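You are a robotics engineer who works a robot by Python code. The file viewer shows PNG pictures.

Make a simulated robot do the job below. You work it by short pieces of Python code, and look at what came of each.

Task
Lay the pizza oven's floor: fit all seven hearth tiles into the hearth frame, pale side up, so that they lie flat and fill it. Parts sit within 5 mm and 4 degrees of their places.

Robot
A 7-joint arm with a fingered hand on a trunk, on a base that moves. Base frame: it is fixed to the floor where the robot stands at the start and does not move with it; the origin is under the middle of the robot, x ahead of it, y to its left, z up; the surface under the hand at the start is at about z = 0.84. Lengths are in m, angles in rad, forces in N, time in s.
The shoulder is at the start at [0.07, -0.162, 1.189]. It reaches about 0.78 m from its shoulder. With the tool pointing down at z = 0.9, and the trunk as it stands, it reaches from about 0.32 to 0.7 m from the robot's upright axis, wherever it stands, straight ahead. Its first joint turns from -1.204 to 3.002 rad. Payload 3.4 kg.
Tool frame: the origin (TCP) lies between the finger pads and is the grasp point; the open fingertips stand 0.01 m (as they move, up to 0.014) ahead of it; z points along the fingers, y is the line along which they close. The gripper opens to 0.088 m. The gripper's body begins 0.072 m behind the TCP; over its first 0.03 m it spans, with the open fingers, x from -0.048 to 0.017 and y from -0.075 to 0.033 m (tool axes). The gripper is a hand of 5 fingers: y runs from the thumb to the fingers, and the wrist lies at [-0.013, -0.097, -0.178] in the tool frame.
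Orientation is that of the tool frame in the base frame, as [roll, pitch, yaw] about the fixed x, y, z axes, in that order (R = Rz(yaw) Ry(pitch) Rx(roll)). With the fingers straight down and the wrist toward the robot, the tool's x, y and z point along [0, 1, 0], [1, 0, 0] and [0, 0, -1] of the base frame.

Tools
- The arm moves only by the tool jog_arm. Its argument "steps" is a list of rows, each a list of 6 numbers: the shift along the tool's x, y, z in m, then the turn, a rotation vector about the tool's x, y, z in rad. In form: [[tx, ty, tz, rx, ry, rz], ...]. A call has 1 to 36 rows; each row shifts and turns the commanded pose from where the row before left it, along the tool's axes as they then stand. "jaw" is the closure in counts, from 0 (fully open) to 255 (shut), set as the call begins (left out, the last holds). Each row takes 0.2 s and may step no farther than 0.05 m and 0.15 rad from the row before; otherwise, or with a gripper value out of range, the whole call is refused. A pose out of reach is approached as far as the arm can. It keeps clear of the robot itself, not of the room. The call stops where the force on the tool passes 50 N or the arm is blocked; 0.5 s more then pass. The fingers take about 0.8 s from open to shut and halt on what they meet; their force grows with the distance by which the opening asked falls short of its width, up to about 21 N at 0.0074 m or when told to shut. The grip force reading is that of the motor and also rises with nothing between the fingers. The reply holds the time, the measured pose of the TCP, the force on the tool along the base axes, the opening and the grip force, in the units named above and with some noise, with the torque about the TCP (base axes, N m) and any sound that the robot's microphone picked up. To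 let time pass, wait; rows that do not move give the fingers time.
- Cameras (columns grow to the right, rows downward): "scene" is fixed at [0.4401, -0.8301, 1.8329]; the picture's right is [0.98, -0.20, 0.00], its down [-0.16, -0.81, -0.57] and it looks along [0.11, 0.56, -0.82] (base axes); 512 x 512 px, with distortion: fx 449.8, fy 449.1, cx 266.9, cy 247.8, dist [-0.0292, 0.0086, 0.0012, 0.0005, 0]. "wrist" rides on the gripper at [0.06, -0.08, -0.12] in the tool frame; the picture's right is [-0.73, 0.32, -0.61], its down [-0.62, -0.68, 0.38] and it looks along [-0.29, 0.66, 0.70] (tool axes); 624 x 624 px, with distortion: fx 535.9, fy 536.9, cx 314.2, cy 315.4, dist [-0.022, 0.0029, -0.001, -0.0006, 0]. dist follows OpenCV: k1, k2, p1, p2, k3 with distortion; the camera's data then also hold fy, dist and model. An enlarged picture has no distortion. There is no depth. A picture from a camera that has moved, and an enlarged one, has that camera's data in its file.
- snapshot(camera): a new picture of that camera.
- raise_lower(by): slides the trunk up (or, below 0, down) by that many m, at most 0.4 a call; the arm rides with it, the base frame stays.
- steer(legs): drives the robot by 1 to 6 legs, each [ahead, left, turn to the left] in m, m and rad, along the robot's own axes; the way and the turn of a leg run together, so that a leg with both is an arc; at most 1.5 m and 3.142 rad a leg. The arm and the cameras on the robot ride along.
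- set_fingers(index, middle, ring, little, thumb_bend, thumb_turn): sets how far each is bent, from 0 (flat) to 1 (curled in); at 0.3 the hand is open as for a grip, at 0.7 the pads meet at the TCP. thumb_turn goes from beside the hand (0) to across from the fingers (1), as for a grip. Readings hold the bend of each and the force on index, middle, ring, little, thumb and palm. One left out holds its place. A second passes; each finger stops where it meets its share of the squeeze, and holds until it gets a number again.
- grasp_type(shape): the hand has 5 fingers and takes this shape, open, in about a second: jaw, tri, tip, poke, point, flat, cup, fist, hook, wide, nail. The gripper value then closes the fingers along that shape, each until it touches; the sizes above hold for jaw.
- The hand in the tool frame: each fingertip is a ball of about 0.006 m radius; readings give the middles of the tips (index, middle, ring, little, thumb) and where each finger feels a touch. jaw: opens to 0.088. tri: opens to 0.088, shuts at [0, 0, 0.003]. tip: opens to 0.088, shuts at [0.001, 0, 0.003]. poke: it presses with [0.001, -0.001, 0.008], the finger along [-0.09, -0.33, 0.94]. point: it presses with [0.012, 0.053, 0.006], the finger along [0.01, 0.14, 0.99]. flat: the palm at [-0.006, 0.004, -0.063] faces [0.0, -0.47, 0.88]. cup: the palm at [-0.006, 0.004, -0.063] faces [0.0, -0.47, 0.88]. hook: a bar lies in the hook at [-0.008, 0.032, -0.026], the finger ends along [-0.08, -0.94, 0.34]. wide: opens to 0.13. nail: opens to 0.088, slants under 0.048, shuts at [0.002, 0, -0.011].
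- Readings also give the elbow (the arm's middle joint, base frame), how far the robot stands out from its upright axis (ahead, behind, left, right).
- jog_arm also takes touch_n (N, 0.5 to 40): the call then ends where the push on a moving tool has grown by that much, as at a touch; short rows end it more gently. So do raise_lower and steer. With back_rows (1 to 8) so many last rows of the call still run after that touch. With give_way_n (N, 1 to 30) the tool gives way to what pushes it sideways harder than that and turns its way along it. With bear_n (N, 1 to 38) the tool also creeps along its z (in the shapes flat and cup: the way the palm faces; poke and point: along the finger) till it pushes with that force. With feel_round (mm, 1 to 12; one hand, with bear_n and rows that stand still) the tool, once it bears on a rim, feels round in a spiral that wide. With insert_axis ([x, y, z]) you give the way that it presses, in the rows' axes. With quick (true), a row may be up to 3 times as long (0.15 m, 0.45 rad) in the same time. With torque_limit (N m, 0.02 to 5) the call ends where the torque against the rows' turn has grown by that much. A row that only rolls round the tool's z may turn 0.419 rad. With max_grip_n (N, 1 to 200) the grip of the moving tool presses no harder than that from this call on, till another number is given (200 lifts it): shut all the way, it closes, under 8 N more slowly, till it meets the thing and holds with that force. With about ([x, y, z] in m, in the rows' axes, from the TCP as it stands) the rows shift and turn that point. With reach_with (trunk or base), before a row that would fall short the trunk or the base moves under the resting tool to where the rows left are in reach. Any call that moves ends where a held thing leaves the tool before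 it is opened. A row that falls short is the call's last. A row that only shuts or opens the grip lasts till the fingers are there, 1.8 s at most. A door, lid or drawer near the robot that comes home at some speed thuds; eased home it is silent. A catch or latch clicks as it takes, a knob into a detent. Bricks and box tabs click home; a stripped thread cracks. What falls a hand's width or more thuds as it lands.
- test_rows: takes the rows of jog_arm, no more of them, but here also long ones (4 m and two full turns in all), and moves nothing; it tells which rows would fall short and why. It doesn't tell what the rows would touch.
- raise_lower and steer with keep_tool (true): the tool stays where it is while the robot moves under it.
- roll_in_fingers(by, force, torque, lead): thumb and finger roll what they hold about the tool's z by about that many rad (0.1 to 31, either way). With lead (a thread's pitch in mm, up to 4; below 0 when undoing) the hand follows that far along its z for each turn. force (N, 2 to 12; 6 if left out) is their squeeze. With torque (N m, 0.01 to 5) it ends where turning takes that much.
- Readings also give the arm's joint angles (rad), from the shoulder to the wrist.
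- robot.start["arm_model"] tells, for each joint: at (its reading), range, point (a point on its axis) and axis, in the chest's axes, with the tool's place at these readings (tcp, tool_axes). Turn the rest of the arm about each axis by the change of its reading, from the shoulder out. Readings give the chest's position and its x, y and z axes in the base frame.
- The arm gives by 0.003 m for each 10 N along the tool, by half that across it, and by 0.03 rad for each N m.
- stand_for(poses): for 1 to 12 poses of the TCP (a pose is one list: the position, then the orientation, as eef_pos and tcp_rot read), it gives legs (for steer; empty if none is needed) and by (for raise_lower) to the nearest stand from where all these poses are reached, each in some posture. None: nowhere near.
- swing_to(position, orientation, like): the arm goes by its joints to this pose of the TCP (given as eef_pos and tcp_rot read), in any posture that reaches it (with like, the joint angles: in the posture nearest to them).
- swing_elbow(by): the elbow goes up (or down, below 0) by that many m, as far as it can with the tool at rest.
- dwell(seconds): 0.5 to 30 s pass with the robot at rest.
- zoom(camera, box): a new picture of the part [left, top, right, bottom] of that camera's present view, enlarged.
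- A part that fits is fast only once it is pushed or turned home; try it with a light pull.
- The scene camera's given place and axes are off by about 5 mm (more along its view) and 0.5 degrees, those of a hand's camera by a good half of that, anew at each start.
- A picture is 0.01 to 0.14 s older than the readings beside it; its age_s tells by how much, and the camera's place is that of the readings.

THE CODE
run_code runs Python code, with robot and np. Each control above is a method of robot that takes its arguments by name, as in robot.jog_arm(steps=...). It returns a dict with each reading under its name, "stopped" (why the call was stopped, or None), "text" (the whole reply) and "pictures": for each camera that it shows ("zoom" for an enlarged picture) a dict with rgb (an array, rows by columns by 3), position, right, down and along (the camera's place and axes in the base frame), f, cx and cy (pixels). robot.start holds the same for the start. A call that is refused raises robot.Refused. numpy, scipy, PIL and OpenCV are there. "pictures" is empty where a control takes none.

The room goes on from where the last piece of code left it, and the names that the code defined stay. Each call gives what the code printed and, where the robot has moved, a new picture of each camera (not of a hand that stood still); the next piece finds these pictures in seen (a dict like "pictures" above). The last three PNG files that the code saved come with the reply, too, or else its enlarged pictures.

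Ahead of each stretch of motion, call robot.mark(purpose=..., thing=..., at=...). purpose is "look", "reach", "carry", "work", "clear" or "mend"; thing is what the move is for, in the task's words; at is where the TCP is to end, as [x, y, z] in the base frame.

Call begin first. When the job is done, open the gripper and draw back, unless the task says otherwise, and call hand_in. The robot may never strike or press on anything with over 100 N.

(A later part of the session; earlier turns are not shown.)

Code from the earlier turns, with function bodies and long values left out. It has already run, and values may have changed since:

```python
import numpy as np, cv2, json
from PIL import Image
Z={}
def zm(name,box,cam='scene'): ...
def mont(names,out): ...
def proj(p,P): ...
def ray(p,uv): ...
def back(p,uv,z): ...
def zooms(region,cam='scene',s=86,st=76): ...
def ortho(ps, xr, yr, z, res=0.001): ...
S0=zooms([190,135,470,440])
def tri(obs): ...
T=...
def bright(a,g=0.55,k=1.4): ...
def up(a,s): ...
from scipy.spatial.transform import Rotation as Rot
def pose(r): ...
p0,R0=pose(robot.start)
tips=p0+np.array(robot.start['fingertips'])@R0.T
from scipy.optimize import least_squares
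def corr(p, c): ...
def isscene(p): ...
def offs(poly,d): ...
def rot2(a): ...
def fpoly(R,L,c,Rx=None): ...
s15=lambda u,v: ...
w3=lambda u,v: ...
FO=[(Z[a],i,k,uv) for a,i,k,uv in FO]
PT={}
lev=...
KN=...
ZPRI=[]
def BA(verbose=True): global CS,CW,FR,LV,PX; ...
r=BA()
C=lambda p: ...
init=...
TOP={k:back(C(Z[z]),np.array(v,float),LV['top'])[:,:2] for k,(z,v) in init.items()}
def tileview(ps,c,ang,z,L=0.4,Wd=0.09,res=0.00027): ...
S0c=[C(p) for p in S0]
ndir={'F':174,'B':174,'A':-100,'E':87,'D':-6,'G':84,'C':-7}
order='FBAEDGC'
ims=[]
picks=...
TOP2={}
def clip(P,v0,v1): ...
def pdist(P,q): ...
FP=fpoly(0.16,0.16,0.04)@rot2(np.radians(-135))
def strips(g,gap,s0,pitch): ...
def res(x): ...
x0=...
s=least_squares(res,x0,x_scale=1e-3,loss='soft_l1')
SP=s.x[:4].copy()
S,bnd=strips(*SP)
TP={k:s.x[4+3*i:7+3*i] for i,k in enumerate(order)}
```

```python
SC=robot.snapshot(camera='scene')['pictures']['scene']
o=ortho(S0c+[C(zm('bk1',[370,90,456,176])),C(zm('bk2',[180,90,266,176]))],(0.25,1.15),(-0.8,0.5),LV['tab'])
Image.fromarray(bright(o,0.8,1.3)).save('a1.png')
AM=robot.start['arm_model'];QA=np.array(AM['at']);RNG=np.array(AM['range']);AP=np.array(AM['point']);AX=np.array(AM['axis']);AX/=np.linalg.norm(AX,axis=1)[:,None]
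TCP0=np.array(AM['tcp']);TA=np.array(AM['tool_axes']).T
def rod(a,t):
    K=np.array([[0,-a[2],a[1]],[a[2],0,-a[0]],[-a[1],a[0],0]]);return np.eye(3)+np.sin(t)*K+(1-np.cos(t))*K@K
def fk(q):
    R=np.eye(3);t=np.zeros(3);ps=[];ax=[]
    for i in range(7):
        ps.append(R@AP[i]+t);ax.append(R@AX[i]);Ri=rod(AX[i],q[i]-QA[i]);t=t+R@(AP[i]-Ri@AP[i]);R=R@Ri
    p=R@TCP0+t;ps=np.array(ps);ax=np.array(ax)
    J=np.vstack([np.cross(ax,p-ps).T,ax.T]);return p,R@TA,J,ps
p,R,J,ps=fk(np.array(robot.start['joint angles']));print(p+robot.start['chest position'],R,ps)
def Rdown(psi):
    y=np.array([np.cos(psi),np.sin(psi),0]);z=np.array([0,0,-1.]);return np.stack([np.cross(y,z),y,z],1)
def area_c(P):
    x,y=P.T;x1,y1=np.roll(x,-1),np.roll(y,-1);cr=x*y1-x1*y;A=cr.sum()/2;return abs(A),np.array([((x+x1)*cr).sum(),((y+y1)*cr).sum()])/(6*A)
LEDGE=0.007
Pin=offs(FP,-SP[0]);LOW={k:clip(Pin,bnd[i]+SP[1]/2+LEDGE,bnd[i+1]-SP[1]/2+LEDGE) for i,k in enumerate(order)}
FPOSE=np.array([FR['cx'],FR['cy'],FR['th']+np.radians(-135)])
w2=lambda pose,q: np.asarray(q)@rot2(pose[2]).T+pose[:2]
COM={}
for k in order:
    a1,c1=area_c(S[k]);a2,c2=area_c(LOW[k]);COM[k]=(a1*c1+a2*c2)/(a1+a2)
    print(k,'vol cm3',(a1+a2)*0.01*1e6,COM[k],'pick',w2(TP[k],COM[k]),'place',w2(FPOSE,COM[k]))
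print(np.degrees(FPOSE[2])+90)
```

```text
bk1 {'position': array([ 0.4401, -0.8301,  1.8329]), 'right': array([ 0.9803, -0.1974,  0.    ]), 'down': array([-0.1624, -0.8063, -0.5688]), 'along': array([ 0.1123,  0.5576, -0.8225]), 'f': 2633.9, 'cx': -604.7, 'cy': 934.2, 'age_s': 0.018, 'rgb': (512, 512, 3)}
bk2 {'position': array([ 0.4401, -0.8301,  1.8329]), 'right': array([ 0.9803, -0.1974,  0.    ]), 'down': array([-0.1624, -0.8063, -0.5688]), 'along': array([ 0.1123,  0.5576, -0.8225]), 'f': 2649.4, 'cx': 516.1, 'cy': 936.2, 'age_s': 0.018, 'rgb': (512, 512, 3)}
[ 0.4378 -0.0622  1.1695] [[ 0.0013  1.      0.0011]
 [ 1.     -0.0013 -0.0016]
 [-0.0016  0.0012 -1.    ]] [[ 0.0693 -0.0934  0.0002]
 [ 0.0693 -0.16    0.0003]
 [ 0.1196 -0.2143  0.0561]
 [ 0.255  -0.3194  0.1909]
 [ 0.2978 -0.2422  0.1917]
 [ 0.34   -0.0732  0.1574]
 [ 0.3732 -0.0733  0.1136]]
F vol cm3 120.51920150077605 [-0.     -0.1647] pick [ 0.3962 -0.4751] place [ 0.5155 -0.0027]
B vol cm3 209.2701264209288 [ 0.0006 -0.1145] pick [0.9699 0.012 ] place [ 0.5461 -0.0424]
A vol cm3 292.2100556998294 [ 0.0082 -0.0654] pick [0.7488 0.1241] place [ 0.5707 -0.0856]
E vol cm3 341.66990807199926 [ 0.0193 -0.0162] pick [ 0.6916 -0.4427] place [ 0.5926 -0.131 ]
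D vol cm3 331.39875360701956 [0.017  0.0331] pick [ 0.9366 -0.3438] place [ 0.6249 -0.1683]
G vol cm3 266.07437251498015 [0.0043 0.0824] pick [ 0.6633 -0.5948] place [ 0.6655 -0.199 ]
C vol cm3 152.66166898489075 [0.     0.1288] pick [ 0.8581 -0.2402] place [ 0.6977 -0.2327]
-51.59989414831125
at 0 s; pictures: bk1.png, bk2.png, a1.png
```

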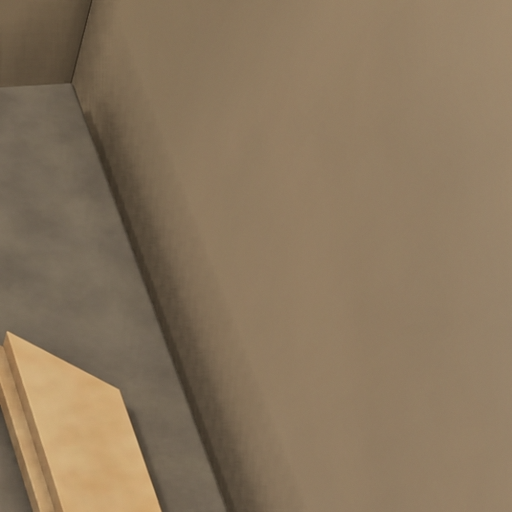

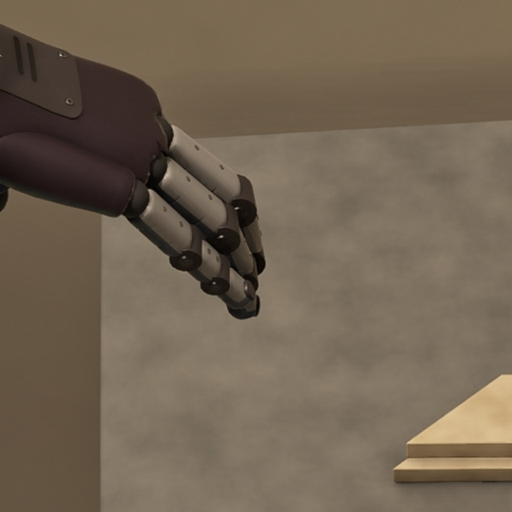

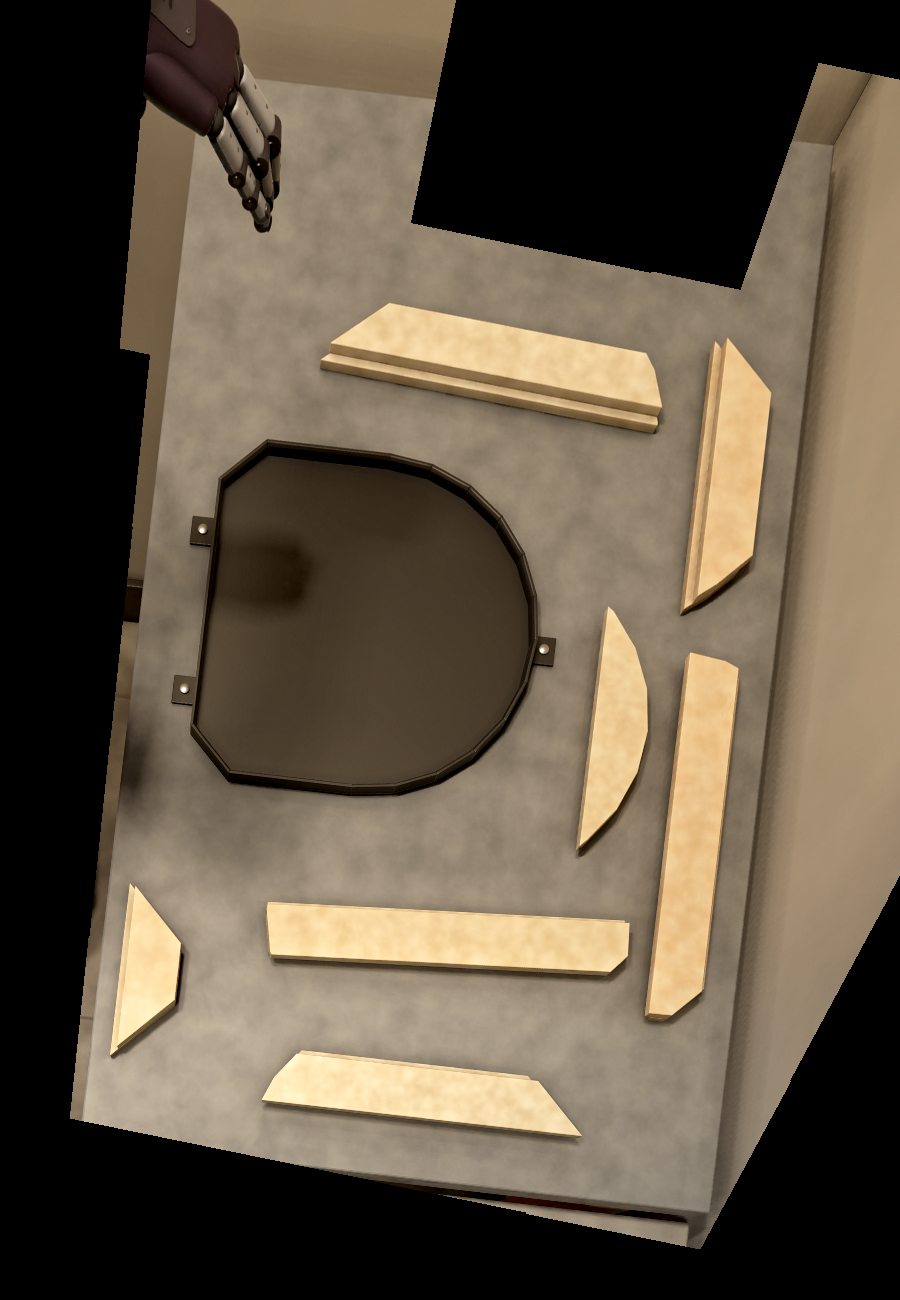

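```python
zm('e1',[0,540,84,624],'wrist');zm('e2',[180,420,270,510]);zm('e3',[330,400,442,512]);zm('e4',[30,250,210,430]);zm('e5',[0,0,256,256]);zm('e6',[420,400,512,492])
Image.fromarray(bright(Z['e1']['rgb'],0.8,1.3)).save('a1.png')
Image.fromarray(np.hstack([bright(Z[n]['rgb']) for n in ['e2','e3','e6']])).save('a2.png')
Image.fromarray(np.hstack([bright(Z[n]['rgb']) for n in ['e4','e5']])).save('a3.png')
```

```text
e1 {'position': array([ 0.3578, -0.0045,  1.2892]), 'right': array([ 0.324 , -0.7271,  0.6054]), 'down': array([-0.6818, -0.623 , -0.3834]), 'along': array([ 0.6559, -0.2885, -0.6975]), 'f': 3853.8, 'cx': 2291.2, 'cy': -1626.5, 'age_s': 0.037, 'rgb': (624, 624, 3)}
e2 {'position': array([ 0.4401, -0.8301,  1.8329]), 'right': array([ 0.9803, -0.1974,  0.    ]), 'down': array([-0.1624, -0.8063, -0.5688]), 'along': array([ 0.1123,  0.5576, -0.8225]), 'f': 2509.4, 'cx': 492.2, 'cy': -964.8, 'age_s': 0.018, 'rgb': (512, 512, 3)}
e3 {'position': array([ 0.4401, -0.8301,  1.8329]), 'right': array([ 0.9803, -0.1974,  0.    ]), 'down': array([-0.1624, -0.8063, -0.5688]), 'along': array([ 0.1123,  0.5576, -0.8225]), 'f': 2011.7, 'cx': -281.2, 'cy': -683.3, 'age_s': 0.018, 'rgb': (512, 512, 3)}
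e4 {'position': array([ 0.4401, -0.8301,  1.8329]), 'right': array([ 0.9803, -0.1974,  0.    ]), 'down': array([-0.1624, -0.8063, -0.5688]), 'along': array([ 0.1123,  0.5576, -0.8225]), 'f': 1260.6, 'cx': 671.3, 'cy': -5.1, 'age_s': 0.018, 'rgb': (512, 512, 3)}
e5 {'position': array([ 0.4401, -0.8301,  1.8329]), 'right': array([ 0.9803, -0.1974,  0.    ]), 'down': array([-0.1624, -0.8063, -0.5688]), 'along': array([ 0.1123,  0.5576, -0.8225]), 'f': 881.4, 'cx': 533.0, 'cy': 495.7, 'age_s': 0.018, 'rgb': (512, 512, 3)}
e6 {'position': array([ 0.4401, -0.8301,  1.8329]), 'right': array([ 0.9803, -0.1974,  0.    ]), 'down': array([-0.1624, -0.8063, -0.5688]), 'along': array([ 0.1123,  0.5576, -0.8225]), 'f': 2443.8, 'cx': -836.0, 'cy': -831.9, 'age_s': 0.018, 'rgb': (512, 512, 3)}
at 0 s; pictures: a1.png, a2.png, a3.png
```

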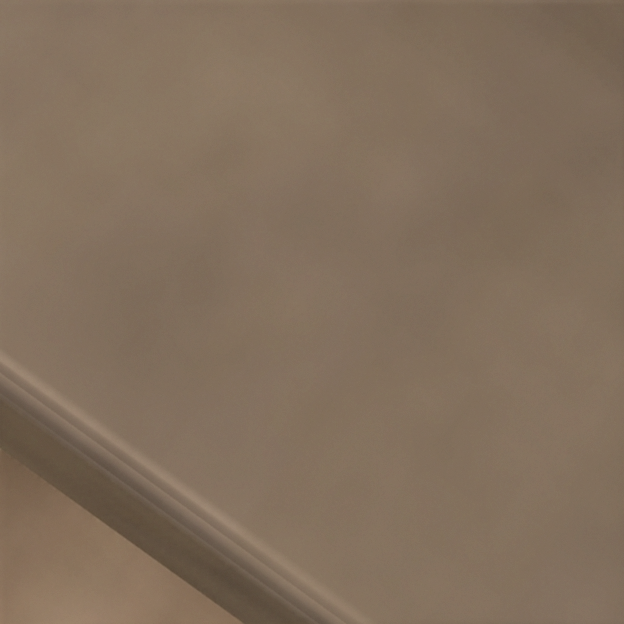

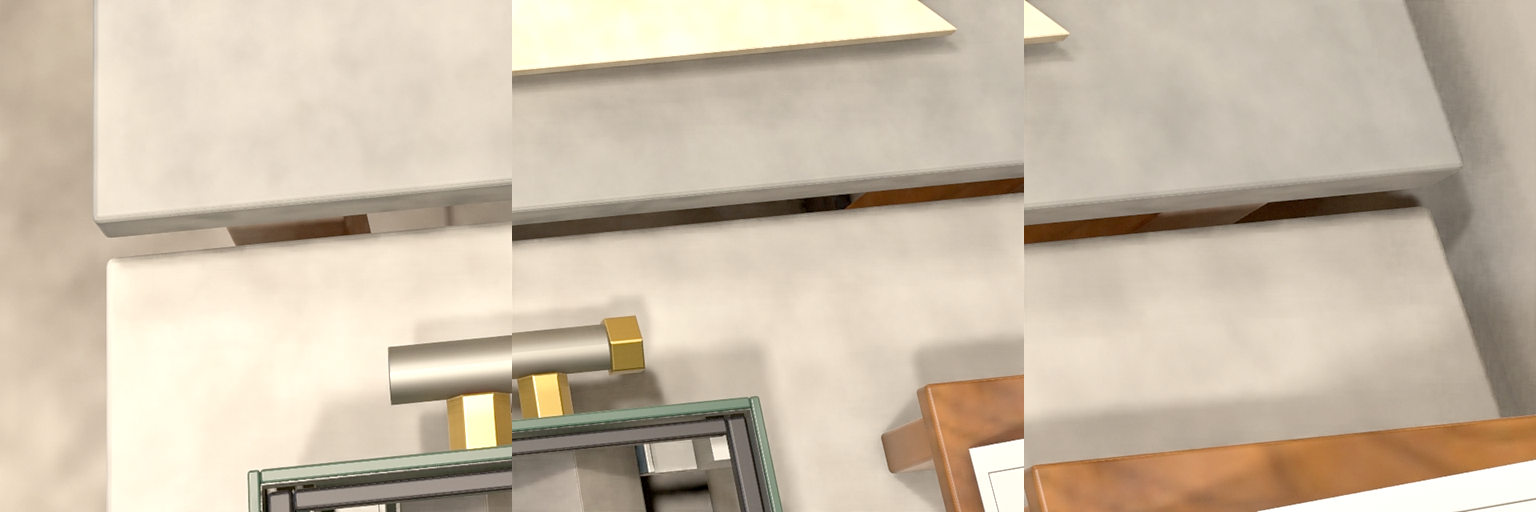

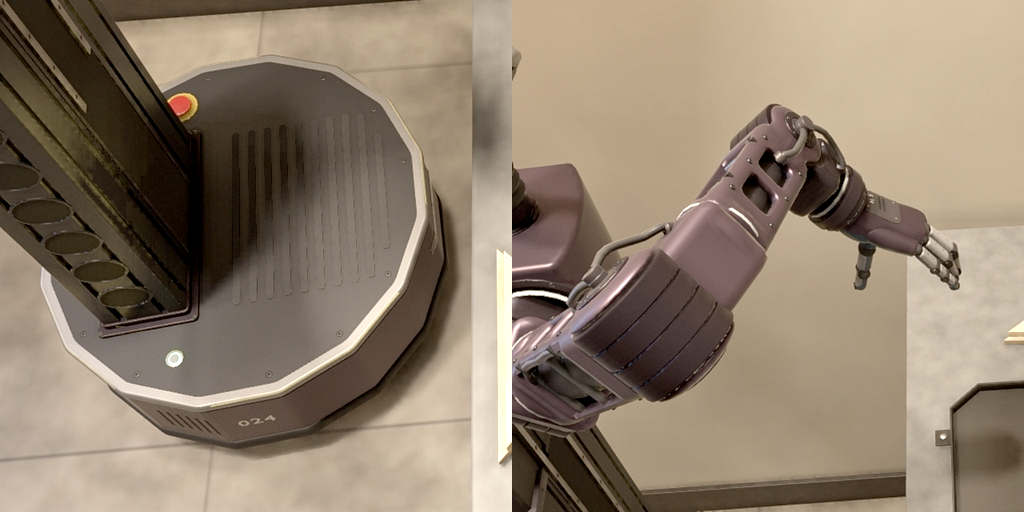

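```python
import time
MID=RNG.mean(1);HALF=(RNG[:,1]-RNG[:,0])/2
def margin(q): return np.minimum(q-RNG[:,0],RNG[:,1]-q)
def ik(p,R,q0,it=40,ns=0.15):
    q=q0.copy()
    for i in range(it):
        pp,RR,J,ps=fk(q);e=np.r_[p-pp,0.3*Rot.from_matrix(R@RR.T).as_rotvec()];J=J.copy();J[3:]*=0.3
        Jp=J.T@np.linalg.inv(J@J.T+1e-5*np.eye(6));dq=Jp@e
        if i<it-4:
            m=margin(q);g=-np.sign(q-MID)*np.exp(-m/0.3)
            dq+=ns*(np.eye(7)-Jp@J)@g*3
        n=np.abs(dq).max();dq*=min(1,0.3/max(n,1e-9));q=np.clip(q+dq,RNG[:,0],RNG[:,1])
    pp,RR,J,ps=fk(q);return q,np.linalg.norm(p-pp)+0.1*np.linalg.norm(Rot.from_matrix(R@RR.T).as_rotvec()),ps
def tochest(st,p,psi):
    bx,by,h,z=st;M=rot2(h);return np.r_[(np.array(p[:2])-[bx,by])@M,p[2]-z],Rdown(psi-h)
e1=np.array([np.cos(np.radians(-6.5)),np.sin(np.radians(-6.5))]);e2=np.array([-e1[1],e1[0]])
PSI={'F':(-6.5,128.4),'B':(-6.7,128.4),'A':(79,128.4),'E':(87,-51.6),'D':(-6.5,-51.6),'G':(83.6,-51.6),'C':(-7,-51.6)}
q00=np.array(robot.start['joint angles'])
def path_ok(st,k,psi=None,n=6,zz=0.865):
    a,b=np.radians(psi or PSI[k]);pa=np.r_[w2(TP[k],COM[k]),zz];pb=np.r_[w2(FPOSE,COM[k]),zz]
    q=q00;out=[]
    for j,t in enumerate(np.linspace(0,1,n)):
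        p=pa+(pb-pa)*t+[0,0,0.05*(0<t<1)];q,e,ps=ik(*tochest(st,p,a+(b-a)*t),q,it=40 if j==0 else 16)
        out.append((margin(q).min() if e<0.002 else -e,q,ps[3,2]+st[3]))
    return out
t0=time.time()
for k in order:
    rs=[]
    for d in (0.12,0.2,0.27):
        for l in (-0.3,-0.15,0,0.1):
            for h in (0,30,60):
                for z in (1.19,):
                    st=(*(d*e1+l*e2),np.radians(h),z);o=path_ok(st,k,n=4);rs.append((min(x[0] for x in o),d,l,h,z))
    rs.sort(reverse=True);print(k,[tuple(np.round(r,2).tolist()) for r in rs[:8]],round(time.time()-t0))
```

```text
F [(0.34, 0.12, 0.1, 0.0, 1.19), (0.25, 0.12, 0.0, 0.0, 1.19), (0.18, 0.2, 0.1, 0.0, 1.19), (-0.01, 0.27, 0.1, 0.0, 1.19), (-0.01, 0.12, 0.1, 30.0, 1.19), (-0.01, 0.12, -0.15, 0.0, 1.19), (-0.02, 0.12, 0.0, 30.0, 1.19), (-0.09, 0.2, -0.3, 0.0, 1.19)] 3
B [(0.36, 0.2, 0.1, 60.0, 1.19), (0.33, 0.2, 0.1, 30.0, 1.19), (0.32, 0.2, 0.0, 30.0, 1.19), (0.29, 0.27, 0.1, 0.0, 1.19), (0.23, 0.2, 0.0, 60.0, 1.19), (0.15, 0.27, 0.1, 60.0, 1.19), (0.09, 0.27, -0.15, 60.0, 1.19), (0.09, 0.27, 0.1, 30.0, 1.19)] 6
A [(0.57, 0.2, -0.15, 30.0, 1.19), (0.54, 0.12, -0.15, 60.0, 1.19), (0.47, 0.2, -0.3, 60.0, 1.19), (0.47, 0.2, 0.1, 30.0, 1.19), (0.46, 0.12, 0.0, 60.0, 1.19), (0.43, 0.27, 0.0, 0.0, 1.19), (0.42, 0.27, -0.3, 60.0, 1.19), (0.42, 0.2, 0.0, 30.0, 1.19)] 10
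E [(0.07, 0.2, -0.15, 0.0, 1.19), (0.04, 0.12, -0.3, 30.0, 1.19), (-0.0, 0.2, -0.3, 30.0, 1.19), (-0.01, 0.27, -0.3, 30.0, 1.19), (-0.01, 0.12, -0.15, 0.0, 1.19), (-0.02, 0.27, -0.15, 0.0, 1.19), (-0.02, 0.12, -0.15, 30.0, 1.19), (-0.04, 0.2, -0.15, 30.0, 1.19)] 13
D [(0.07, 0.2, -0.3, 30.0, 1.19), (-0.0, 0.27, 0.1, 60.0, 1.19), (-0.01, 0.27, -0.15, 0.0, 1.19), (-0.01, 0.2, 0.0, 60.0, 1.19), (-0.01, 0.27, -0.3, 30.0, 1.19), (-0.02, 0.2, -0.15, 30.0, 1.19), (-0.03, 0.27, 0.0, 0.0, 1.19), (-0.03, 0.27, 0.1, 30.0, 1.19)] 16
G [(0.02, 0.12, -0.3, 30.0, 1.19), (0.01, 0.27, -0.15, 0.0, 1.19), (-0.0, 0.2, -0.3, 0.0, 1.19), (-0.02, 0.27, -0.3, 0.0, 1.19), (-0.03, 0.2, -0.3, 30.0, 1.19), (-0.03, 0.2, -0.15, 0.0, 1.19), (-0.06, 0.27, 0.0, 0.0, 1.19), (-0.09, 0.27, 0.1, 0.0, 1.19)] 19
C [(0.34, 0.12, 0.1, 60.0, 1.19), (0.34, 0.2, 0.0, 60.0, 1.19), (0.28, 0.12, 0.1, 30.0, 1.19), (0.27, 0.2, 0.1, 30.0, 1.19), (0.22, 0.2, 0.1, 60.0, 1.19), (0.22, 0.12, 0.0, 60.0, 1.19), (0.2, 0.27, 0.1, 30.0, 1.19), (0.17, 0.12, -0.15, 60.0, 1.19)] 22
at 0 s; pictures: none, as the robot has not moved
```

```python
p,R,J,ps=fk(np.zeros(7));print(p,R,ps,J[3:].T,sep='\n')
for q4 in (0,0.035,0.3,1,2.5):
    q=np.zeros(7);q[3]=q4;ps=fk(q)[3];print(q4,np.linalg.norm(ps[5]-ps[1]))
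```

```text
[ 0.04   -0.1484 -0.77  ]
[[-0.0002  0.799  -0.6014]
 [ 1.     -0.0007 -0.0012]
 [-0.0014 -0.6014 -0.799 ]]
[[ 0.0693 -0.0934  0.0002]
 [ 0.0693 -0.16    0.0003]
 [ 0.0693 -0.1601 -0.0924]
 [ 0.0979 -0.1605 -0.3086]
 [ 0.0694 -0.1605 -0.3922]
 [ 0.0695 -0.1607 -0.5697]
 [ 0.0695 -0.1608 -0.6246]]
[[ 0.     -1.      0.0014]
 [-1.      0.     -0.0006]
 [ 0.0006 -0.0013 -1.    ]
 [ 0.     -1.      0.0013]
 [ 0.0006 -0.0014 -1.    ]
 [ 0.     -1.      0.0014]
 [ 0.0006 -0.0014 -1.    ]]
0 0.569942426582637
0.035 0.5708539490195911
0.3 0.5721114861372951
1 0.5280174451825993
2.5 0.23821609249890774
at 0 s; pictures: none, as the robot has not moved
```

```python
SH=np.array([0.0693,-0.160,0.0003]);UE=np.array([0.0285,0,-0.309]);FW=np.array([-0.0285,0,-0.261]);WT=np.array([-0.0295,0.0123,-0.2003])
T0=np.array([[0,0.7986,-0.6018],[1,0,0],[0,-0.6018,-0.7986]])
def Ry(a): c,s=np.cos(a),np.sin(a);return np.array([[c,0,s],[0,1,0],[-s,0,c]])
q4s=np.linspace(0.2,2.7,500);d4s=np.array([np.linalg.norm(UE+Ry(-a)@FW) for a in q4s])
PH=np.radians(np.arange(-180,180,5))
def aik(p,R):
    Rh=R@T0.T;w=p-Rh@WT-SH;d=np.linalg.norm(w)
    if d>d4s[0] or d<d4s[-1]: return None
    q4=np.interp(-d,-d4s,q4s);v=UE+Ry(-q4)@FW;v/=np.linalg.norm(v);u=w/d
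    b0=UE-v*(UE@v);b0/=np.linalg.norm(b0);B0=np.stack([v,b0,np.cross(v,b0)],1)
    r=np.array([0,0,1.])-u*u[2];r/=np.linalg.norm(r);s=np.cross(u,r)
    b=np.cos(PH)[:,None]*r+np.sin(PH)[:,None]*s;B=np.stack([np.broadcast_to(u,b.shape),b,np.cross(u,b)],2);R3=B@B0.T
    # R3=Ry(a)Rx(b)Rz(c)
    bb=np.arcsin(np.clip(-R3[:,1,2],-1,1));aa=np.arctan2(R3[:,0,2],R3[:,2,2]);cc=np.arctan2(R3[:,1,0],R3[:,1,1])
    q1,q2,q3=-aa,-bb,-cc;q1=np.where(q1<-2.2,q1+2*np.pi,q1)
    Rw=np.swapaxes(R3@Ry(-q4),1,2)@Rh
    be=np.arccos(np.clip(Rw[:,2,2],-1,1));al=np.arctan2(Rw[:,1,2],Rw[:,0,2]);ga=np.arctan2(Rw[:,2,1],-Rw[:,2,0])
    Q=np.stack([q1,q2,q3,np.full_like(q1,q4),-al,-be,-ga],1)
    return Q,SH+R3@UE
Q,E=aik(p0-np.array(robot.start['chest position']),R0);j=np.argmin(np.abs(Q-q00).sum(1));print(Q[j],q00,np.degrees(PH[j]))
def marg(st,p,psi):
    a=aik(*tochest(st,p,psi))
    if a is None: return np.full(len(PH),-1.),None
    Q,E=a;m=np.minimum(Q-RNG[:,0],RNG[:,1]-Q);m[:,3]=np.minimum(m[:,3],Q[:,3]-0.25)
    m=m.min(1);m=np.minimum(m,(E[:,2]+st[3]-0.95)*4);return m,Q
def pathm(st,wps,det=False):
    best=None;Qp=None;L=[]
    for p,psi in wps:
        m,Q=marg(st,p,psi)
        if Q is None: return -1
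        if best is None: best=m
        else:
            ok=np.abs(Q[:,None]-Qp[None]).max(2)<0.9
            best=np.minimum(m,np.where(ok,best[None],-1).max(1))
        Qp=Q;L.append((m.max(),np.degrees(PH[m.argmax()]),Q[m.argmax()]))
        if best.max()<-0.2 and not det: return best.max()
    return L if det else best.max()
def wps(k,psi=None,n=7,zz=0.865):
    a,b=np.radians(psi or PSI[k]);pa=np.r_[w2(TP[k],COM[k]),zz];pb=np.r_[w2(FPOSE,COM[k]),zz]
    return [(pa+(pb-pa)*t+[0,0,0.05*(0<t<1)],a+(b-a)*t) for t in np.linspace(0,1,n)]
import itertools
GR=list(itertools.product((0.06,0.12,0.18,0.24,0.30),(-0.45,-0.35,-0.25,-0.15,-0.05,0.05,0.15),(-20,0,20,40,60),(1.1,1.19,1.28,1.37)))
mk=lambda g:(*(g[0]*e1+g[1]*e2),np.radians(g[2]),g[3])
MM={};t0=time.time()
for k in order:
    w=wps(k);MM[k]=np.array([pathm(mk(g),w) for g in GR]);i=np.argsort(-MM[k])[:7]
    print(k,[(round(MM[k][j],2),GR[j]) for j in i],round(time.time()-t0))
```

```text
[ 2.3824  0.6393 -1.919   2.1487  1.5484 -1.2882  1.4895] [ 2.407  0.627 -1.943  2.147  1.56  -1.271  1.494] 65.0
F [(np.float64(0.55), (0.24, 0.05, -20, 1.37)), (np.float64(0.53), (0.12, 0.05, 0, 1.37)), (np.float64(0.52), (0.24, 0.15, -20, 1.37)), (np.float64(0.51), (0.3, 0.15, -20, 1.37)), (np.float64(0.49), (0.12, -0.05, 0, 1.37)), (np.float64(0.47), (0.06, -0.05, 20, 1.37)), (np.float64(0.47), (0.24, 0.15, -20, 1.28))] 5
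B [(np.float64(0.56), (0.3, 0.15, 20, 1.37)), (np.float64(0.5), (0.24, 0.15, 20, 1.28)), (np.float64(0.45), (0.3, 0.05, 40, 1.37)), (np.float64(0.42), (0.3, 0.15, 0, 1.28)), (np.float64(0.42), (0.3, -0.05, 60, 1.37)), (np.float64(0.35), (0.24, 0.05, 40, 1.28)), (np.float64(0.33), (0.3, -0.05, 40, 1.37))] 6
A [(np.float64(0.74), (0.24, 0.05, 20, 1.37)), (np.float64(0.66), (0.24, -0.15, 60, 1.37)), (np.float64(0.66), (0.18, 0.05, 40, 1.37)), (np.float64(0.66), (0.24, 0.15, 20, 1.37)), (np.float64(0.66), (0.24, -0.05, 40, 1.37)), (np.float64(0.65), (0.24, 0.05, 40, 1.37)), (np.float64(0.63), (0.3, 0.15, 0, 1.37))] 8
E [(np.float64(0.15), (0.18, -0.15, 0, 1.1)), (np.float64(0.11), (0.18, -0.25, 20, 1.1)), (np.float64(0.11), (0.3, -0.05, 0, 1.37)), (np.float64(0.11), (0.12, -0.25, 20, 1.19)), (np.float64(0.1), (0.06, -0.45, 60, 1.19)), (np.float64(0.09), (0.12, -0.15, 20, 1.1)), (np.float64(0.09), (0.12, -0.25, 20, 1.1))] 11
D [(np.float64(0.18), (0.18, -0.15, 60, 1.19)), (np.float64(0.18), (0.24, -0.15, 0, 1.1)), (np.float64(0.15), (0.24, -0.05, 60, 1.28)), (np.float64(0.11), (0.18, -0.05, 40, 1.19)), (np.float64(0.11), (0.3, -0.05, 20, 1.37)), (np.float64(0.11), (0.24, -0.25, 20, 1.1)), (np.float64(0.11), (0.3, -0.05, 40, 1.37))] 13
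G [(np.float64(0.14), (0.06, -0.45, 60, 1.1)), (np.float64(0.12), (0.18, -0.35, 40, 1.37)), (np.float64(0.11), (0.18, -0.25, 0, 1.1)), (np.float64(0.1), (0.18, -0.25, 0, 1.19)), (np.float64(0.1), (0.24, -0.25, 0, 1.1)), (np.float64(0.09), (0.12, -0.45, 60, 1.1)), (np.float64(0.09), (0.12, -0.35, 20, 1.19))] 15
C [(np.float64(0.61), (0.12, 0.05, 60, 1.1)), (np.float64(0.58), (0.18, 0.15, 60, 1.19)), (np.float64(0.58), (0.12, 0.05, 40, 1.1)), (np.float64(0.57), (0.12, 0.05, 40, 1.19)), (np.float64(0.56), (0.12, -0.15, 60, 1.19)), (np.float64(0.52), (0.12, -0.05, 60, 1.19)), (np.float64(0.51), (0.12, -0.15, 60, 1.28))] 18
at 0 s; pictures: none, as the robot has not moved
```

```python
def single(p,psi,G=GR): return np.array([marg(mk(g),p,np.radians(psi))[0].max() for g in G])
def top(M,n=6,G=GR):
    i=np.argsort(-M)[:n];return [(round(float(M[j]),2),G[j]) for j in i]
PK={};PL={}
for k in order:
    pa=np.r_[w2(TP[k],COM[k]),0.865];pb=np.r_[w2(FPOSE,COM[k]),0.865]
    PK[k]=single(pa,PSI[k][0]);PL[k]=single(pb,PSI[k][1])
    print(k,'pick',top(PK[k]));print('   place',top(PL[k]));print('   both',top(np.minimum(PK[k],PL[k])))
    print('   flip pick',top(single(pa,PSI[k][0]+180),2),'flip place',top(single(pb,PSI[k][1]+180),2))
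for k,g in (('E',(0.18,-0.15,0,1.1)),('E',(0.24,-0.15,0,1.28)),('D',(0.24,-0.15,0,1.19))):
    L=pathm(mk(g),wps(k),True);print(k,g)
    for x in L: print('  ',round(x[0],2),round(x[1]),np.round(x[2],2))
```

```text
F pick [(1.13, (0.18, 0.05, -20, 1.37)), (1.07, (0.06, -0.05, -20, 1.37)), (0.99, (0.06, -0.05, 0, 1.37)), (0.99, (0.12, 0.05, -20, 1.37)), (0.98, (0.06, 0.05, -20, 1.28)), (0.94, (0.12, 0.05, -20, 1.28))]
   place [(0.97, (0.18, -0.25, 60, 1.37)), (0.95, (0.24, -0.25, 60, 1.37)), (0.92, (0.3, -0.35, 60, 1.37)), (0.92, (0.24, -0.35, 60, 1.37)), (0.87, (0.18, -0.15, 40, 1.37)), (0.86, (0.24, -0.15, 40, 1.37))]
   both [(0.6, (0.18, -0.05, 0, 1.37)), (0.58, (0.18, 0.05, 0, 1.37)), (0.58, (0.3, 0.05, -20, 1.37)), (0.55, (0.24, 0.05, -20, 1.37)), (0.55, (0.24, 0.15, 0, 1.37)), (0.55, (0.12, -0.05, 20, 1.37))]
   flip pick [(0.78, (0.12, -0.45, 60, 1.37)), (0.75, (0.3, -0.15, 60, 1.37))] flip place [(0.32, (0.06, 0.15, 60, 1.28)), (0.29, (0.06, 0.15, 60, 1.37))]
B pick [(0.89, (0.24, 0.15, 60, 1.28)), (0.89, (0.3, 0.15, 60, 1.37)), (0.86, (0.3, 0.05, 60, 1.37)), (0.85, (0.24, 0.05, 60, 1.28)), (0.83, (0.3, 0.15, 40, 1.37)), (0.82, (0.24, 0.15, 40, 1.28))]
   place [(0.95, (0.3, -0.35, 60, 1.37)), (0.93, (0.24, -0.25, 60, 1.37)), (0.93, (0.24, -0.35, 60, 1.37)), (0.9, (0.18, -0.25, 60, 1.37)), (0.9, (0.18, -0.15, 60, 1.37)), (0.88, (0.24, -0.35, 60, 1.28))]
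   both [(0.75, (0.3, 0.15, 60, 1.37)), (0.57, (0.3, 0.05, 60, 1.37)), (0.56, (0.3, 0.15, 20, 1.37)), (0.55, (0.3, 0.05, 40, 1.37)), (0.55, (0.3, 0.15, 40, 1.37)), (0.52, (0.3, -0.05, 60, 1.37))]
   flip pick [(-1.0, (0.06, -0.45, -20, 1.1)), (-1.0, (0.06, -0.45, -20, 1.19))] flip place [(0.39, (0.06, 0.15, 60, 1.37)), (0.38, (0.06, 0.15, 60, 1.28))]
A pick [(1.07, (0.24, -0.05, 60, 1.37)), (1.07, (0.24, 0.05, 40, 1.37)), (1.06, (0.24, 0.15, 40, 1.37)), (1.04, (0.24, 0.05, 60, 1.37)), (1.02, (0.3, -0.15, 60, 1.37)), (1.0, (0.24, 0.15, 20, 1.37))]
   place [(0.97, (0.3, -0.35, 60, 1.37)), (0.92, (0.24, -0.25, 60, 1.37)), (0.92, (0.24, -0.35, 60, 1.37)), (0.89, (0.3, -0.25, 40, 1.37)), (0.87, (0.24, -0.15, 40, 1.37)), (0.85, (0.24, -0.35, 60, 1.28))]
   both [(0.8, (0.24, 0.05, 40, 1.37)), (0.78, (0.24, -0.05, 40, 1.37)), (0.77, (0.24, 0.05, 20, 1.37)), (0.77, (0.3, 0.15, 20, 1.37)), (0.76, (0.24, -0.15, 60, 1.37)), (0.71, (0.3, -0.15, 40, 1.37))]
   flip pick [(0.48, (0.18, 0.15, 60, 1.28)), (0.47, (0.18, 0.15, 60, 1.19))] flip place [(0.5, (0.06, 0.15, 60, 1.37)), (0.44, (0.06, 0.05, 60, 1.28))]
E pick [(0.98, (0.3, -0.45, 20, 1.37)), (0.98, (0.3, -0.35, 20, 1.37)), (0.94, (0.24, -0.45, 40, 1.37)), (0.93, (0.3, -0.45, 40, 1.37)), (0.91, (0.3, -0.35, 40, 1.37)), (0.87, (0.24, -0.45, 20, 1.37))]
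   place [(0.53, (0.06, 0.15, 60, 1.37)), (0.53, (0.06, 0.15, 60, 1.19)), (0.51, (0.06, 0.15, 40, 1.28)), (0.5, (0.06, 0.05, 60, 1.37)), (0.49, (0.06, 0.15, -20, 1.37)), (0.48, (0.06, 0.15, 40, 1.37))]
   both [(0.27, (0.06, -0.45, 60, 1.19)), (0.2, (0.12, -0.45, 60, 1.28)), (0.19, (0.06, -0.45, 60, 1.1)), (0.19, (0.06, -0.35, 60, 1.19)), (0.15, (0.18, -0.15, 0, 1.1)), (0.14, (0.18, -0.15, 0, 1.19))]
   flip pick [(0.85, (0.24, 0.05, 60, 1.19)), (0.84, (0.18, -0.05, 60, 1.1))] flip place [(0.97, (0.3, -0.35, 60, 1.37)), (0.92, (0.24, -0.25, 60, 1.37))]
D pick [(1.03, (0.3, -0.05, 40, 1.28)), (0.9, (0.3, -0.05, 20, 1.28)), (0.86, (0.3, -0.25, 60, 1.37)), (0.85, (0.24, -0.25, 60, 1.28)), (0.84, (0.24, -0.05, 40, 1.19)), (0.83, (0.3, -0.15, 40, 1.28))]
   place [(0.65, (0.06, 0.15, 60, 1.19)), (0.62, (0.06, 0.15, 60, 1.1)), (0.62, (0.06, 0.15, 40, 1.37)), (0.6, (0.06, 0.05, 60, 1.37)), (0.58, (0.06, 0.15, 40, 1.19)), (0.58, (0.06, 0.15, 40, 1.28))]
   both [(0.18, (0.24, -0.05, 60, 1.28)), (0.18, (0.18, -0.15, 60, 1.19)), (0.18, (0.24, -0.15, 0, 1.1)), (0.13, (0.3, 0.05, 60, 1.28)), (0.12, (0.24, -0.25, 20, 1.1)), (0.12, (0.3, -0.05, 20, 1.37))]
   flip pick [(-1.0, (0.06, -0.45, -20, 1.1)), (-1.0, (0.06, -0.45, -20, 1.19))] flip place [(0.98, (0.3, -0.35, 60, 1.37)), (0.9, (0.3, -0.25, 40, 1.37))]
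G pick [(0.96, (0.3, -0.45, 20, 1.37)), (0.88, (0.3, -0.45, 0, 1.37)), (0.83, (0.24, -0.45, 20, 1.28)), (0.81, (0.3, -0.45, 0, 1.28)), (0.78, (0.24, -0.45, 20, 1.37)), (0.77, (0.3, -0.35, 20, 1.28))]
   place [(0.85, (0.06, 0.15, 60, 1.1)), (0.76, (0.06, 0.15, 40, 1.37)), (0.71, (0.06, 0.15, 40, 1.1)), (0.69, (0.12, 0.15, 60, 1.19)), (0.68, (0.06, 0.05, 60, 1.1)), (0.67, (0.06, 0.15, 20, 1.37))]
   both [(0.33, (0.12, -0.45, 60, 1.28)), (0.24, (0.18, -0.45, 60, 1.37)), (0.24, (0.12, -0.45, 60, 1.19)), (0.22, (0.18, -0.35, 40, 1.37)), (0.2, (0.06, -0.45, 60, 1.19)), (0.19, (0.12, -0.45, 60, 1.1))]
   flip pick [(0.84, (0.24, -0.05, 40, 1.1)), (0.82, (0.18, -0.15, 60, 1.1))] flip place [(0.86, (0.3, -0.25, 60, 1.37)), (0.85, (0.3, -0.35, 60, 1.37))]
C pick [(1.05, (0.3, 0.15, 20, 1.28)), (1.0, (0.24, 0.05, 40, 1.28)), (0.93, (0.24, -0.05, 40, 1.37)), (0.92, (0.18, -0.15, 60, 1.28)), (0.92, (0.3, 0.05, 20, 1.37)), (0.9, (0.18, -0.05, 40, 1.28))]
   place [(0.83, (0.06, 0.15, 60, 1.1)), (0.82, (0.12, 0.15, 40, 1.37)), (0.82, (0.06, 0.15, 40, 1.28)), (0.77, (0.06, 0.05, 60, 1.1)), (0.76, (0.12, 0.15, 60, 1.1)), (0.73, (0.18, 0.15, 60, 1.19))]
   both [(0.61, (0.12, 0.05, 60, 1.1)), (0.6, (0.12, 0.05, 40, 1.19)), (0.58, (0.18, 0.15, 60, 1.19)), (0.58, (0.12, 0.05, 40, 1.1)), (0.56, (0.12, -0.15, 60, 1.19)), (0.54, (0.24, 0.15, 60, 1.19))]
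   flip pick [(-0.01, (0.3, -0.05, 60, 1.19)), (-0.01, (0.3, -0.15, 60, 1.28))] flip place [(0.76, (0.3, -0.35, 60, 1.28)), (0.73, (0.3, -0.45, 60, 1.28))]
E (0.18, -0.15, 0, 1.1)
   0.23 65 [ 1.73  0.87 -2.13  1.1   2.57 -1.19 -1.62]
   0.51 75 [ 1.89  1.04 -2.05  1.6   2.2  -0.86 -0.83]
   0.57 80 [ 1.82  1.06 -1.92  1.94  1.52 -0.77  0.2 ]
   0.36 70 [ 1.99  0.86 -2.13  2.16  1.04 -0.9   1.21]
   0.29 55 [ 2.12  0.49 -2.25  2.21  1.04 -1.12  1.96]
   0.22 40 [ 2.21  0.1  -2.29  2.08  1.38 -1.19  2.41]
   0.15 35 [ 2.09 -0.21 -2.31  1.81  1.68 -1.27  2.71]
E (0.24, -0.15, 0, 1.28)
   0.47 70 [ 1.14  0.91 -1.75  1.12  2.34 -0.95 -1.75]
   0.83 75 [ 1.2   1.1  -1.74  1.67  1.86 -0.58 -0.84]
   0.54 70 [ 1.36  1.05 -2.02  1.97  0.73 -0.48  0.69]
   0.36 70 [ 1.4   0.84 -2.14  2.16  0.3  -0.96  1.58]
   0.12 55 [ 1.61  0.34 -2.43  2.18  0.47 -1.3   2.39]
   0.08 45 [ 1.71 -0.1  -2.48  2.04  0.95 -1.31  2.88]
   -0.0 55 [ 1.48 -0.28 -2.41  1.65  1.25 -1.41  3.01]
D (0.24, -0.15, 0, 1.19)
   0.22 -180 [ 1.09  0.01  0.01  0.47 -0.07 -0.92  0.12]
   0.5 65 [ 1.62  0.41 -2.06  1.17  1.12 -0.87  1.32]
   0.39 60 [ 1.72  0.4  -2.17  1.46  1.04 -1.03  1.74]
   0.25 55 [ 1.8   0.32 -2.26  1.67  1.06 -1.17  2.08]
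   0.19 45 [ 1.91  0.15 -2.38  1.81  1.2  -1.2   2.41]
   0.17 40 [ 1.97 -0.02 -2.4   1.91  1.35 -1.23  2.68]
   0.06 45 [ 1.8  -0.15 -2.37  1.88  1.38 -1.34  2.94]
at 0 s; pictures: none, as the robot has not moved
```

```python
rows=[]
for u in (195,270,345,420):
    v=int(462-(u+43-198)*0.095)
    p=robot.zoom(camera='scene',box=[u,v-43,u+86,v+43])['pictures']['zoom']
    rows.append(up(bright(p['rgb'][180:340],0.5,1.3),2.4))
Image.fromarray(np.vstack(rows)).save('a1.png')
```

```text
at 0 s; pictures: a1.png
```

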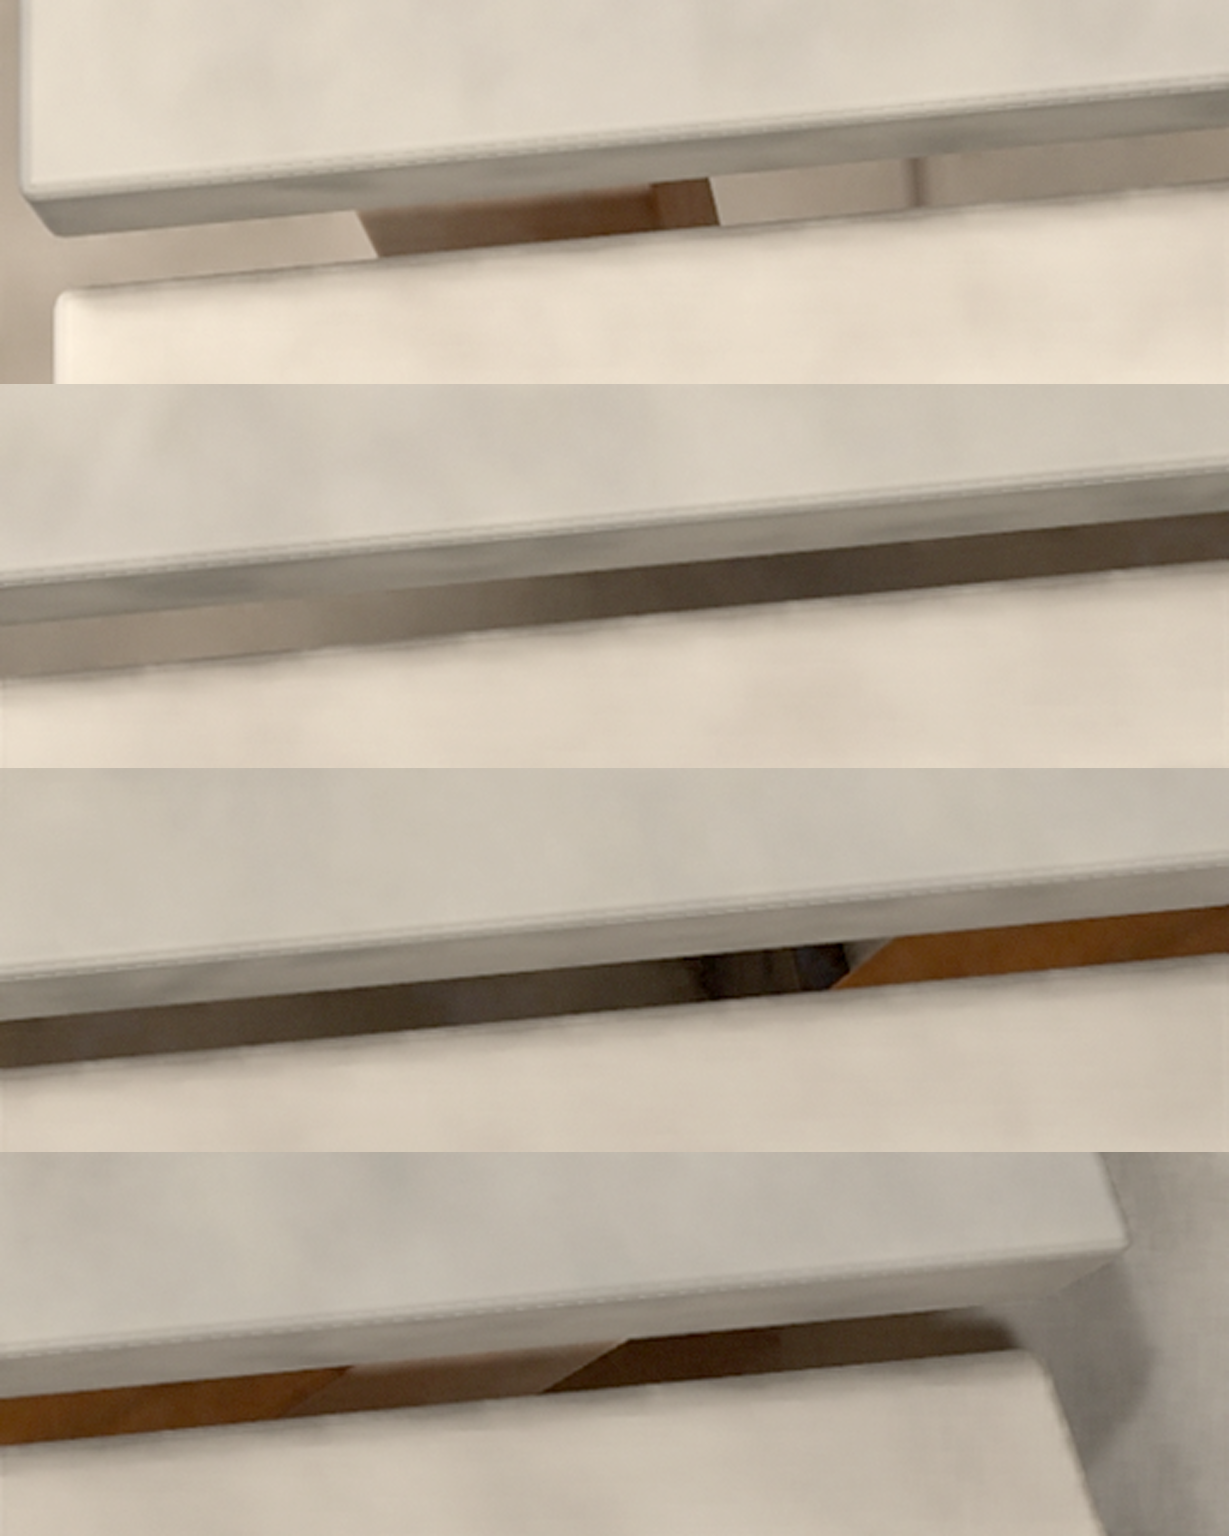

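```python
from scipy.optimize import differential_evolution
def opt(W,bounds=((0.0,0.28),(-0.3,0.12),(-30,65),(1.17,1.42)),seed=0):
    def f(g):
        v=1
        for w in W:
            v=min(v,pathm(mk(g),w))
            if v<-0.1:break
        return -v
    r=differential_evolution(f,bounds,maxiter=14,popsize=10,seed=seed,polish=False,tol=0.001);return round(-r.fun,2),np.round(r.x,3)
t0=time.time()
print('FBA',opt([wps(k,n=6) for k in 'FBA']),time.time()-t0)
print('BA',opt([wps(k,n=6) for k in 'BA']),time.time()-t0)
for k in 'EDG': print(k,opt([wps(k,n=7)]),time.time()-t0)
print('E flip',opt([wps('E',(-93,128.4),n=10)]),time.time()-t0)
print('G flip',opt([wps('G',(-96.4,128.4),n=10)]),time.time()-t0)
```

```text
FBA (np.float64(0.13), array([ 0.276,  0.023, 34.081,  1.361])) 5.920487880706787
BA (np.float64(0.55), array([ 0.262,  0.114, 33.211,  1.348])) 8.180546283721924
E (np.float64(0.14), array([ 0.136, -0.173,  9.572,  1.17 ])) 10.623119354248047
D (np.float64(0.17), array([ 0.261,  0.001, 59.506,  1.298])) 12.346157550811768
G (np.float64(0.14), array([ 0.171, -0.256,  4.667,  1.233])) 14.832811832427979
E flip (np.float64(0.53), array([0.272, 0.117, 2.586, 1.388])) 20.150087356567383
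G flip (np.float64(0.55), array([ 0.279, -0.035, 11.813,  1.397])) 23.999430418014526
at 0 s; pictures: none, as the robot has not moved
```

```python
pa=np.r_[w2(TP['F'],COM['F']),0.865];pb=np.r_[w2(FPOSE,COM['F']),0.865]
for z in (1.19,1.28,1.35): print(z,marg((0,0,0,z),pa,np.radians(-6.5))[0].max())
for g in [(0.262,0.114,33,1.35),(0.27,0.10,25,1.35),(0.27,0.10,15,1.33),(0.26,0.08,30,1.33),(0.28,0.1,20,1.36),(0.25,0.1,35,1.33),(0.26,0.05,40,1.33)]:
    print(g,'Fplace',round(marg(mk(g),pb,np.radians(128.4))[0].max(),2),'F',round(pathm(mk(g),wps('F')),2),'B',round(pathm(mk(g),wps('B')),2),'A',round(pathm(mk(g),wps('A')),2))
print(robot.stand_for(poses=[list(pa)+[np.pi,0,np.radians(-6.5+90)]]))
```

```text
1.19 0.5599961763744608
1.28 1.014042766100725
1.35 0.9942861156021559
(0.262, 0.114, 33, 1.35) Fplace 0.5 F 0.06 B 0.54 A 0.57
(0.27, 0.1, 25, 1.35) Fplace 0.5 F 0.09 B 0.41 A 0.56
(0.27, 0.1, 15, 1.33) Fplace 0.47 F 0.1 B 0.19 A 0.55
(0.26, 0.08, 30, 1.33) Fplace 0.43 F 0.07 B 0.48 A 0.5
(0.28, 0.1, 20, 1.36) Fplace 0.54 F 0.12 B 0.27 A 0.58
(0.25, 0.1, 35, 1.33) Fplace 0.44 F 0.04 B 0.39 A 0.32
(0.26, 0.05, 40, 1.33) Fplace 0.4 F 0.06 B 0.44 A 0.45
{'stopped': None, 'text': 'legs: []\nby: 0.0', 'legs': [], 'by': 0.0, 'pictures': {}}
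at 0 s; pictures: scene, wrist
```

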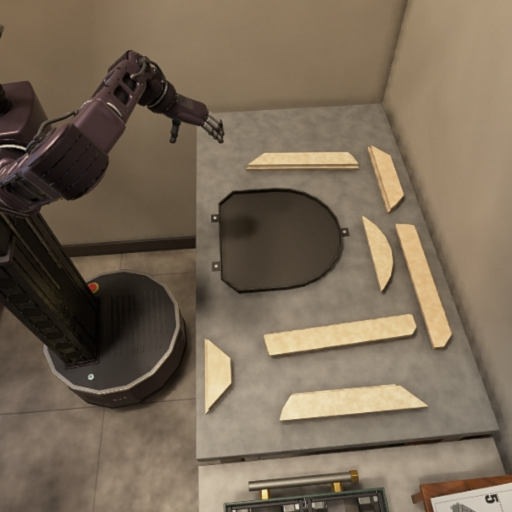

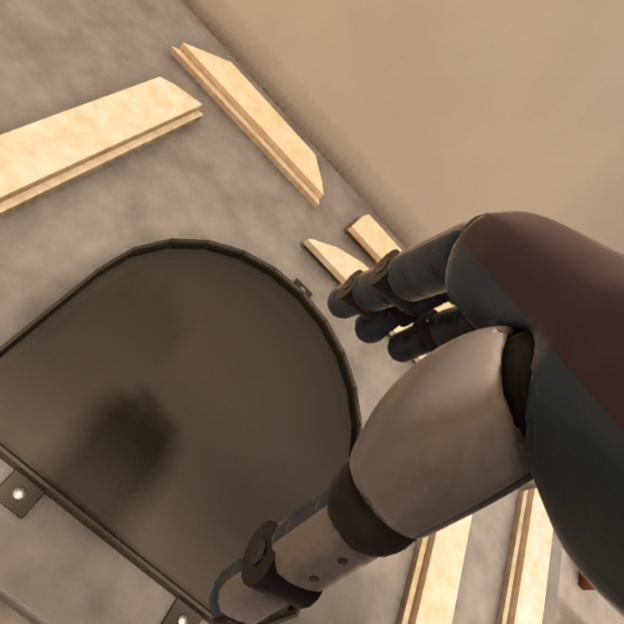

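```python
for z in (1.19,1.25,1.3,1.35,1.4): print(z,round(pathm((0,0,0,z),wps('F')),2),[round(pathm((x,y,0,z),wps('F')),2) for x,y in((0.06,0.02),(0.1,0.03),(0.14,0.04))])
LAST=robot.start;LOG=[]
def show(r,full=False):
    p,R=pose(r);psi=np.degrees(np.arctan2(R[1,1],R[0,1]))
    print('t',r['time_s'],'stop',r['stopped'],'p',p,'psi %.2f'%psi,'tiltx,y(deg) %.2f %.2f'%(np.degrees(R[2,0]),np.degrees(R[2,1])),'F',r['wrist_force'],'T',r['ft_torque'],'w',r['grip_width'],'gf',r['grip_force'])
    print('  q',r['joint angles'],'ff',r['finger forces'],'base',r['robot x, y, heading'],'chest',r['chest position'])
    if full: print(r['text'])
def call(fn,full=False,**kw):
    global LAST
    r=getattr(robot,fn)(**kw);LAST=r;LOG.append((fn,kw,{k:v for k,v in r.items() if k!='pictures'}));show(r,full);return r
def torows(poses,start=None):
    p,R=start or pose(LAST);rows=[]
    for pp,RR in poses:
        rows.append([float(x) for x in np.r_[R.T@(pp-p),Rot.from_matrix(R.T@RR).as_rotvec()]]);p,R=pp,RR
    return rows
def curve(p1,R1,up0=0,up1=0,v=0.04,w=0.13,turn=None,via=None,start=None,nmin=2,rs=(0.0,1.0)):
    p0,R0=start or pose(LAST);p1=np.array(p1,float);t=np.linspace(0,1,401)[:,None];zz=np.array([0,0,1.])
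    if up0==0 and up1==0 and via is None: P=p0+(p1-p0)*t
    else:
        cp=[p0,p0+zz*up0]+([np.array(x) for x in via] if via is not None else [])+[p1+zz*up1,p1];n=len(cp)-1
        from math import comb
        P=sum(comb(n,i)*t**i*(1-t)**(n-i)*c for i,c in enumerate(cp))
    a0=np.arctan2(R0[1,1],R0[0,1]);a1=np.arctan2(R1[1,1],R1[0,1]);da=(a1-a0+np.pi)%(2*np.pi)-np.pi if turn is None else (a1-a0-turn+np.pi)%(2*np.pi)-np.pi+turn
    Rz=lambda a:Rot.from_rotvec([0,0,a]).as_matrix();rem=Rot.from_matrix((Rz(da)@R0).T@R1).as_rotvec()
    s=np.clip((t[:,0]-rs[0])/(rs[1]-rs[0]),0,1);s=s*s*(3-2*s) if (up0 or up1) else s
    cost=np.r_[0,np.cumsum(np.maximum(np.linalg.norm(np.diff(P,axis=0),axis=1)/v,np.abs(np.diff(s))*(abs(da)+np.linalg.norm(rem))/w)+1e-9)]
    n=max(nmin,int(np.ceil(cost[-1]))+2);wt=np.ones(n)
    if n>=5: wt[[0,-1]]=0.3;wt[[1,-2]]=0.7
    u=np.cumsum(wt)/wt.sum()*cost[-1];out=[]
    for x in u:
        i=np.interp(x,cost,np.arange(401));pp=np.array([np.interp(i,np.arange(401),P[:,j]) for j in range(3)]);ss=np.interp(i,np.arange(401),s)
        out.append((pp,Rz(da*ss)@R0@Rot.from_rotvec(rem*ss).as_matrix()))
    return out
def jawc(w): return int(round(255*(1-w/0.088)))
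kF='F';gF=np.r_[w2(TP['F'],[0.003,(S['F'][:,1].min()+S['F'][:,1].max())/2]),0]
psiF=TP['F'][2]+np.pi/2-np.pi;print(gF,np.degrees(psiF))
rows=torows(curve([gF[0],gF[1],0.905],Rdown(psiF),0,0.12));print(len(rows),robot.test_rows(steps=rows)['text'])
```

```text
1.19 0.18 [np.float64(0.37), np.float64(0.27), np.float64(0.21)]
1.25 0.14 [np.float64(0.42), np.float64(0.42), np.float64(0.33)]
1.3 -1 [np.float64(0.41), np.float64(0.5), np.float64(0.4)]
1.35 -1 [np.float64(0.36), np.float64(0.5), np.float64(0.48)]
1.4 -1 [-1, np.float64(0.44), np.float64(0.56)]
[ 0.403  -0.4729  0.    ] -6.520171679102612
15 every row is in reach
fingertips at the last pose, as now bent (base frame): [[0.451, -0.473, 0.903], [0.45, -0.487, 0.902], [0.449, -0.501, 0.905], [0.445, -0.513, 0.921], [0.352, -0.466, 0.904]]
at 0 s; pictures: scene, wrist
```

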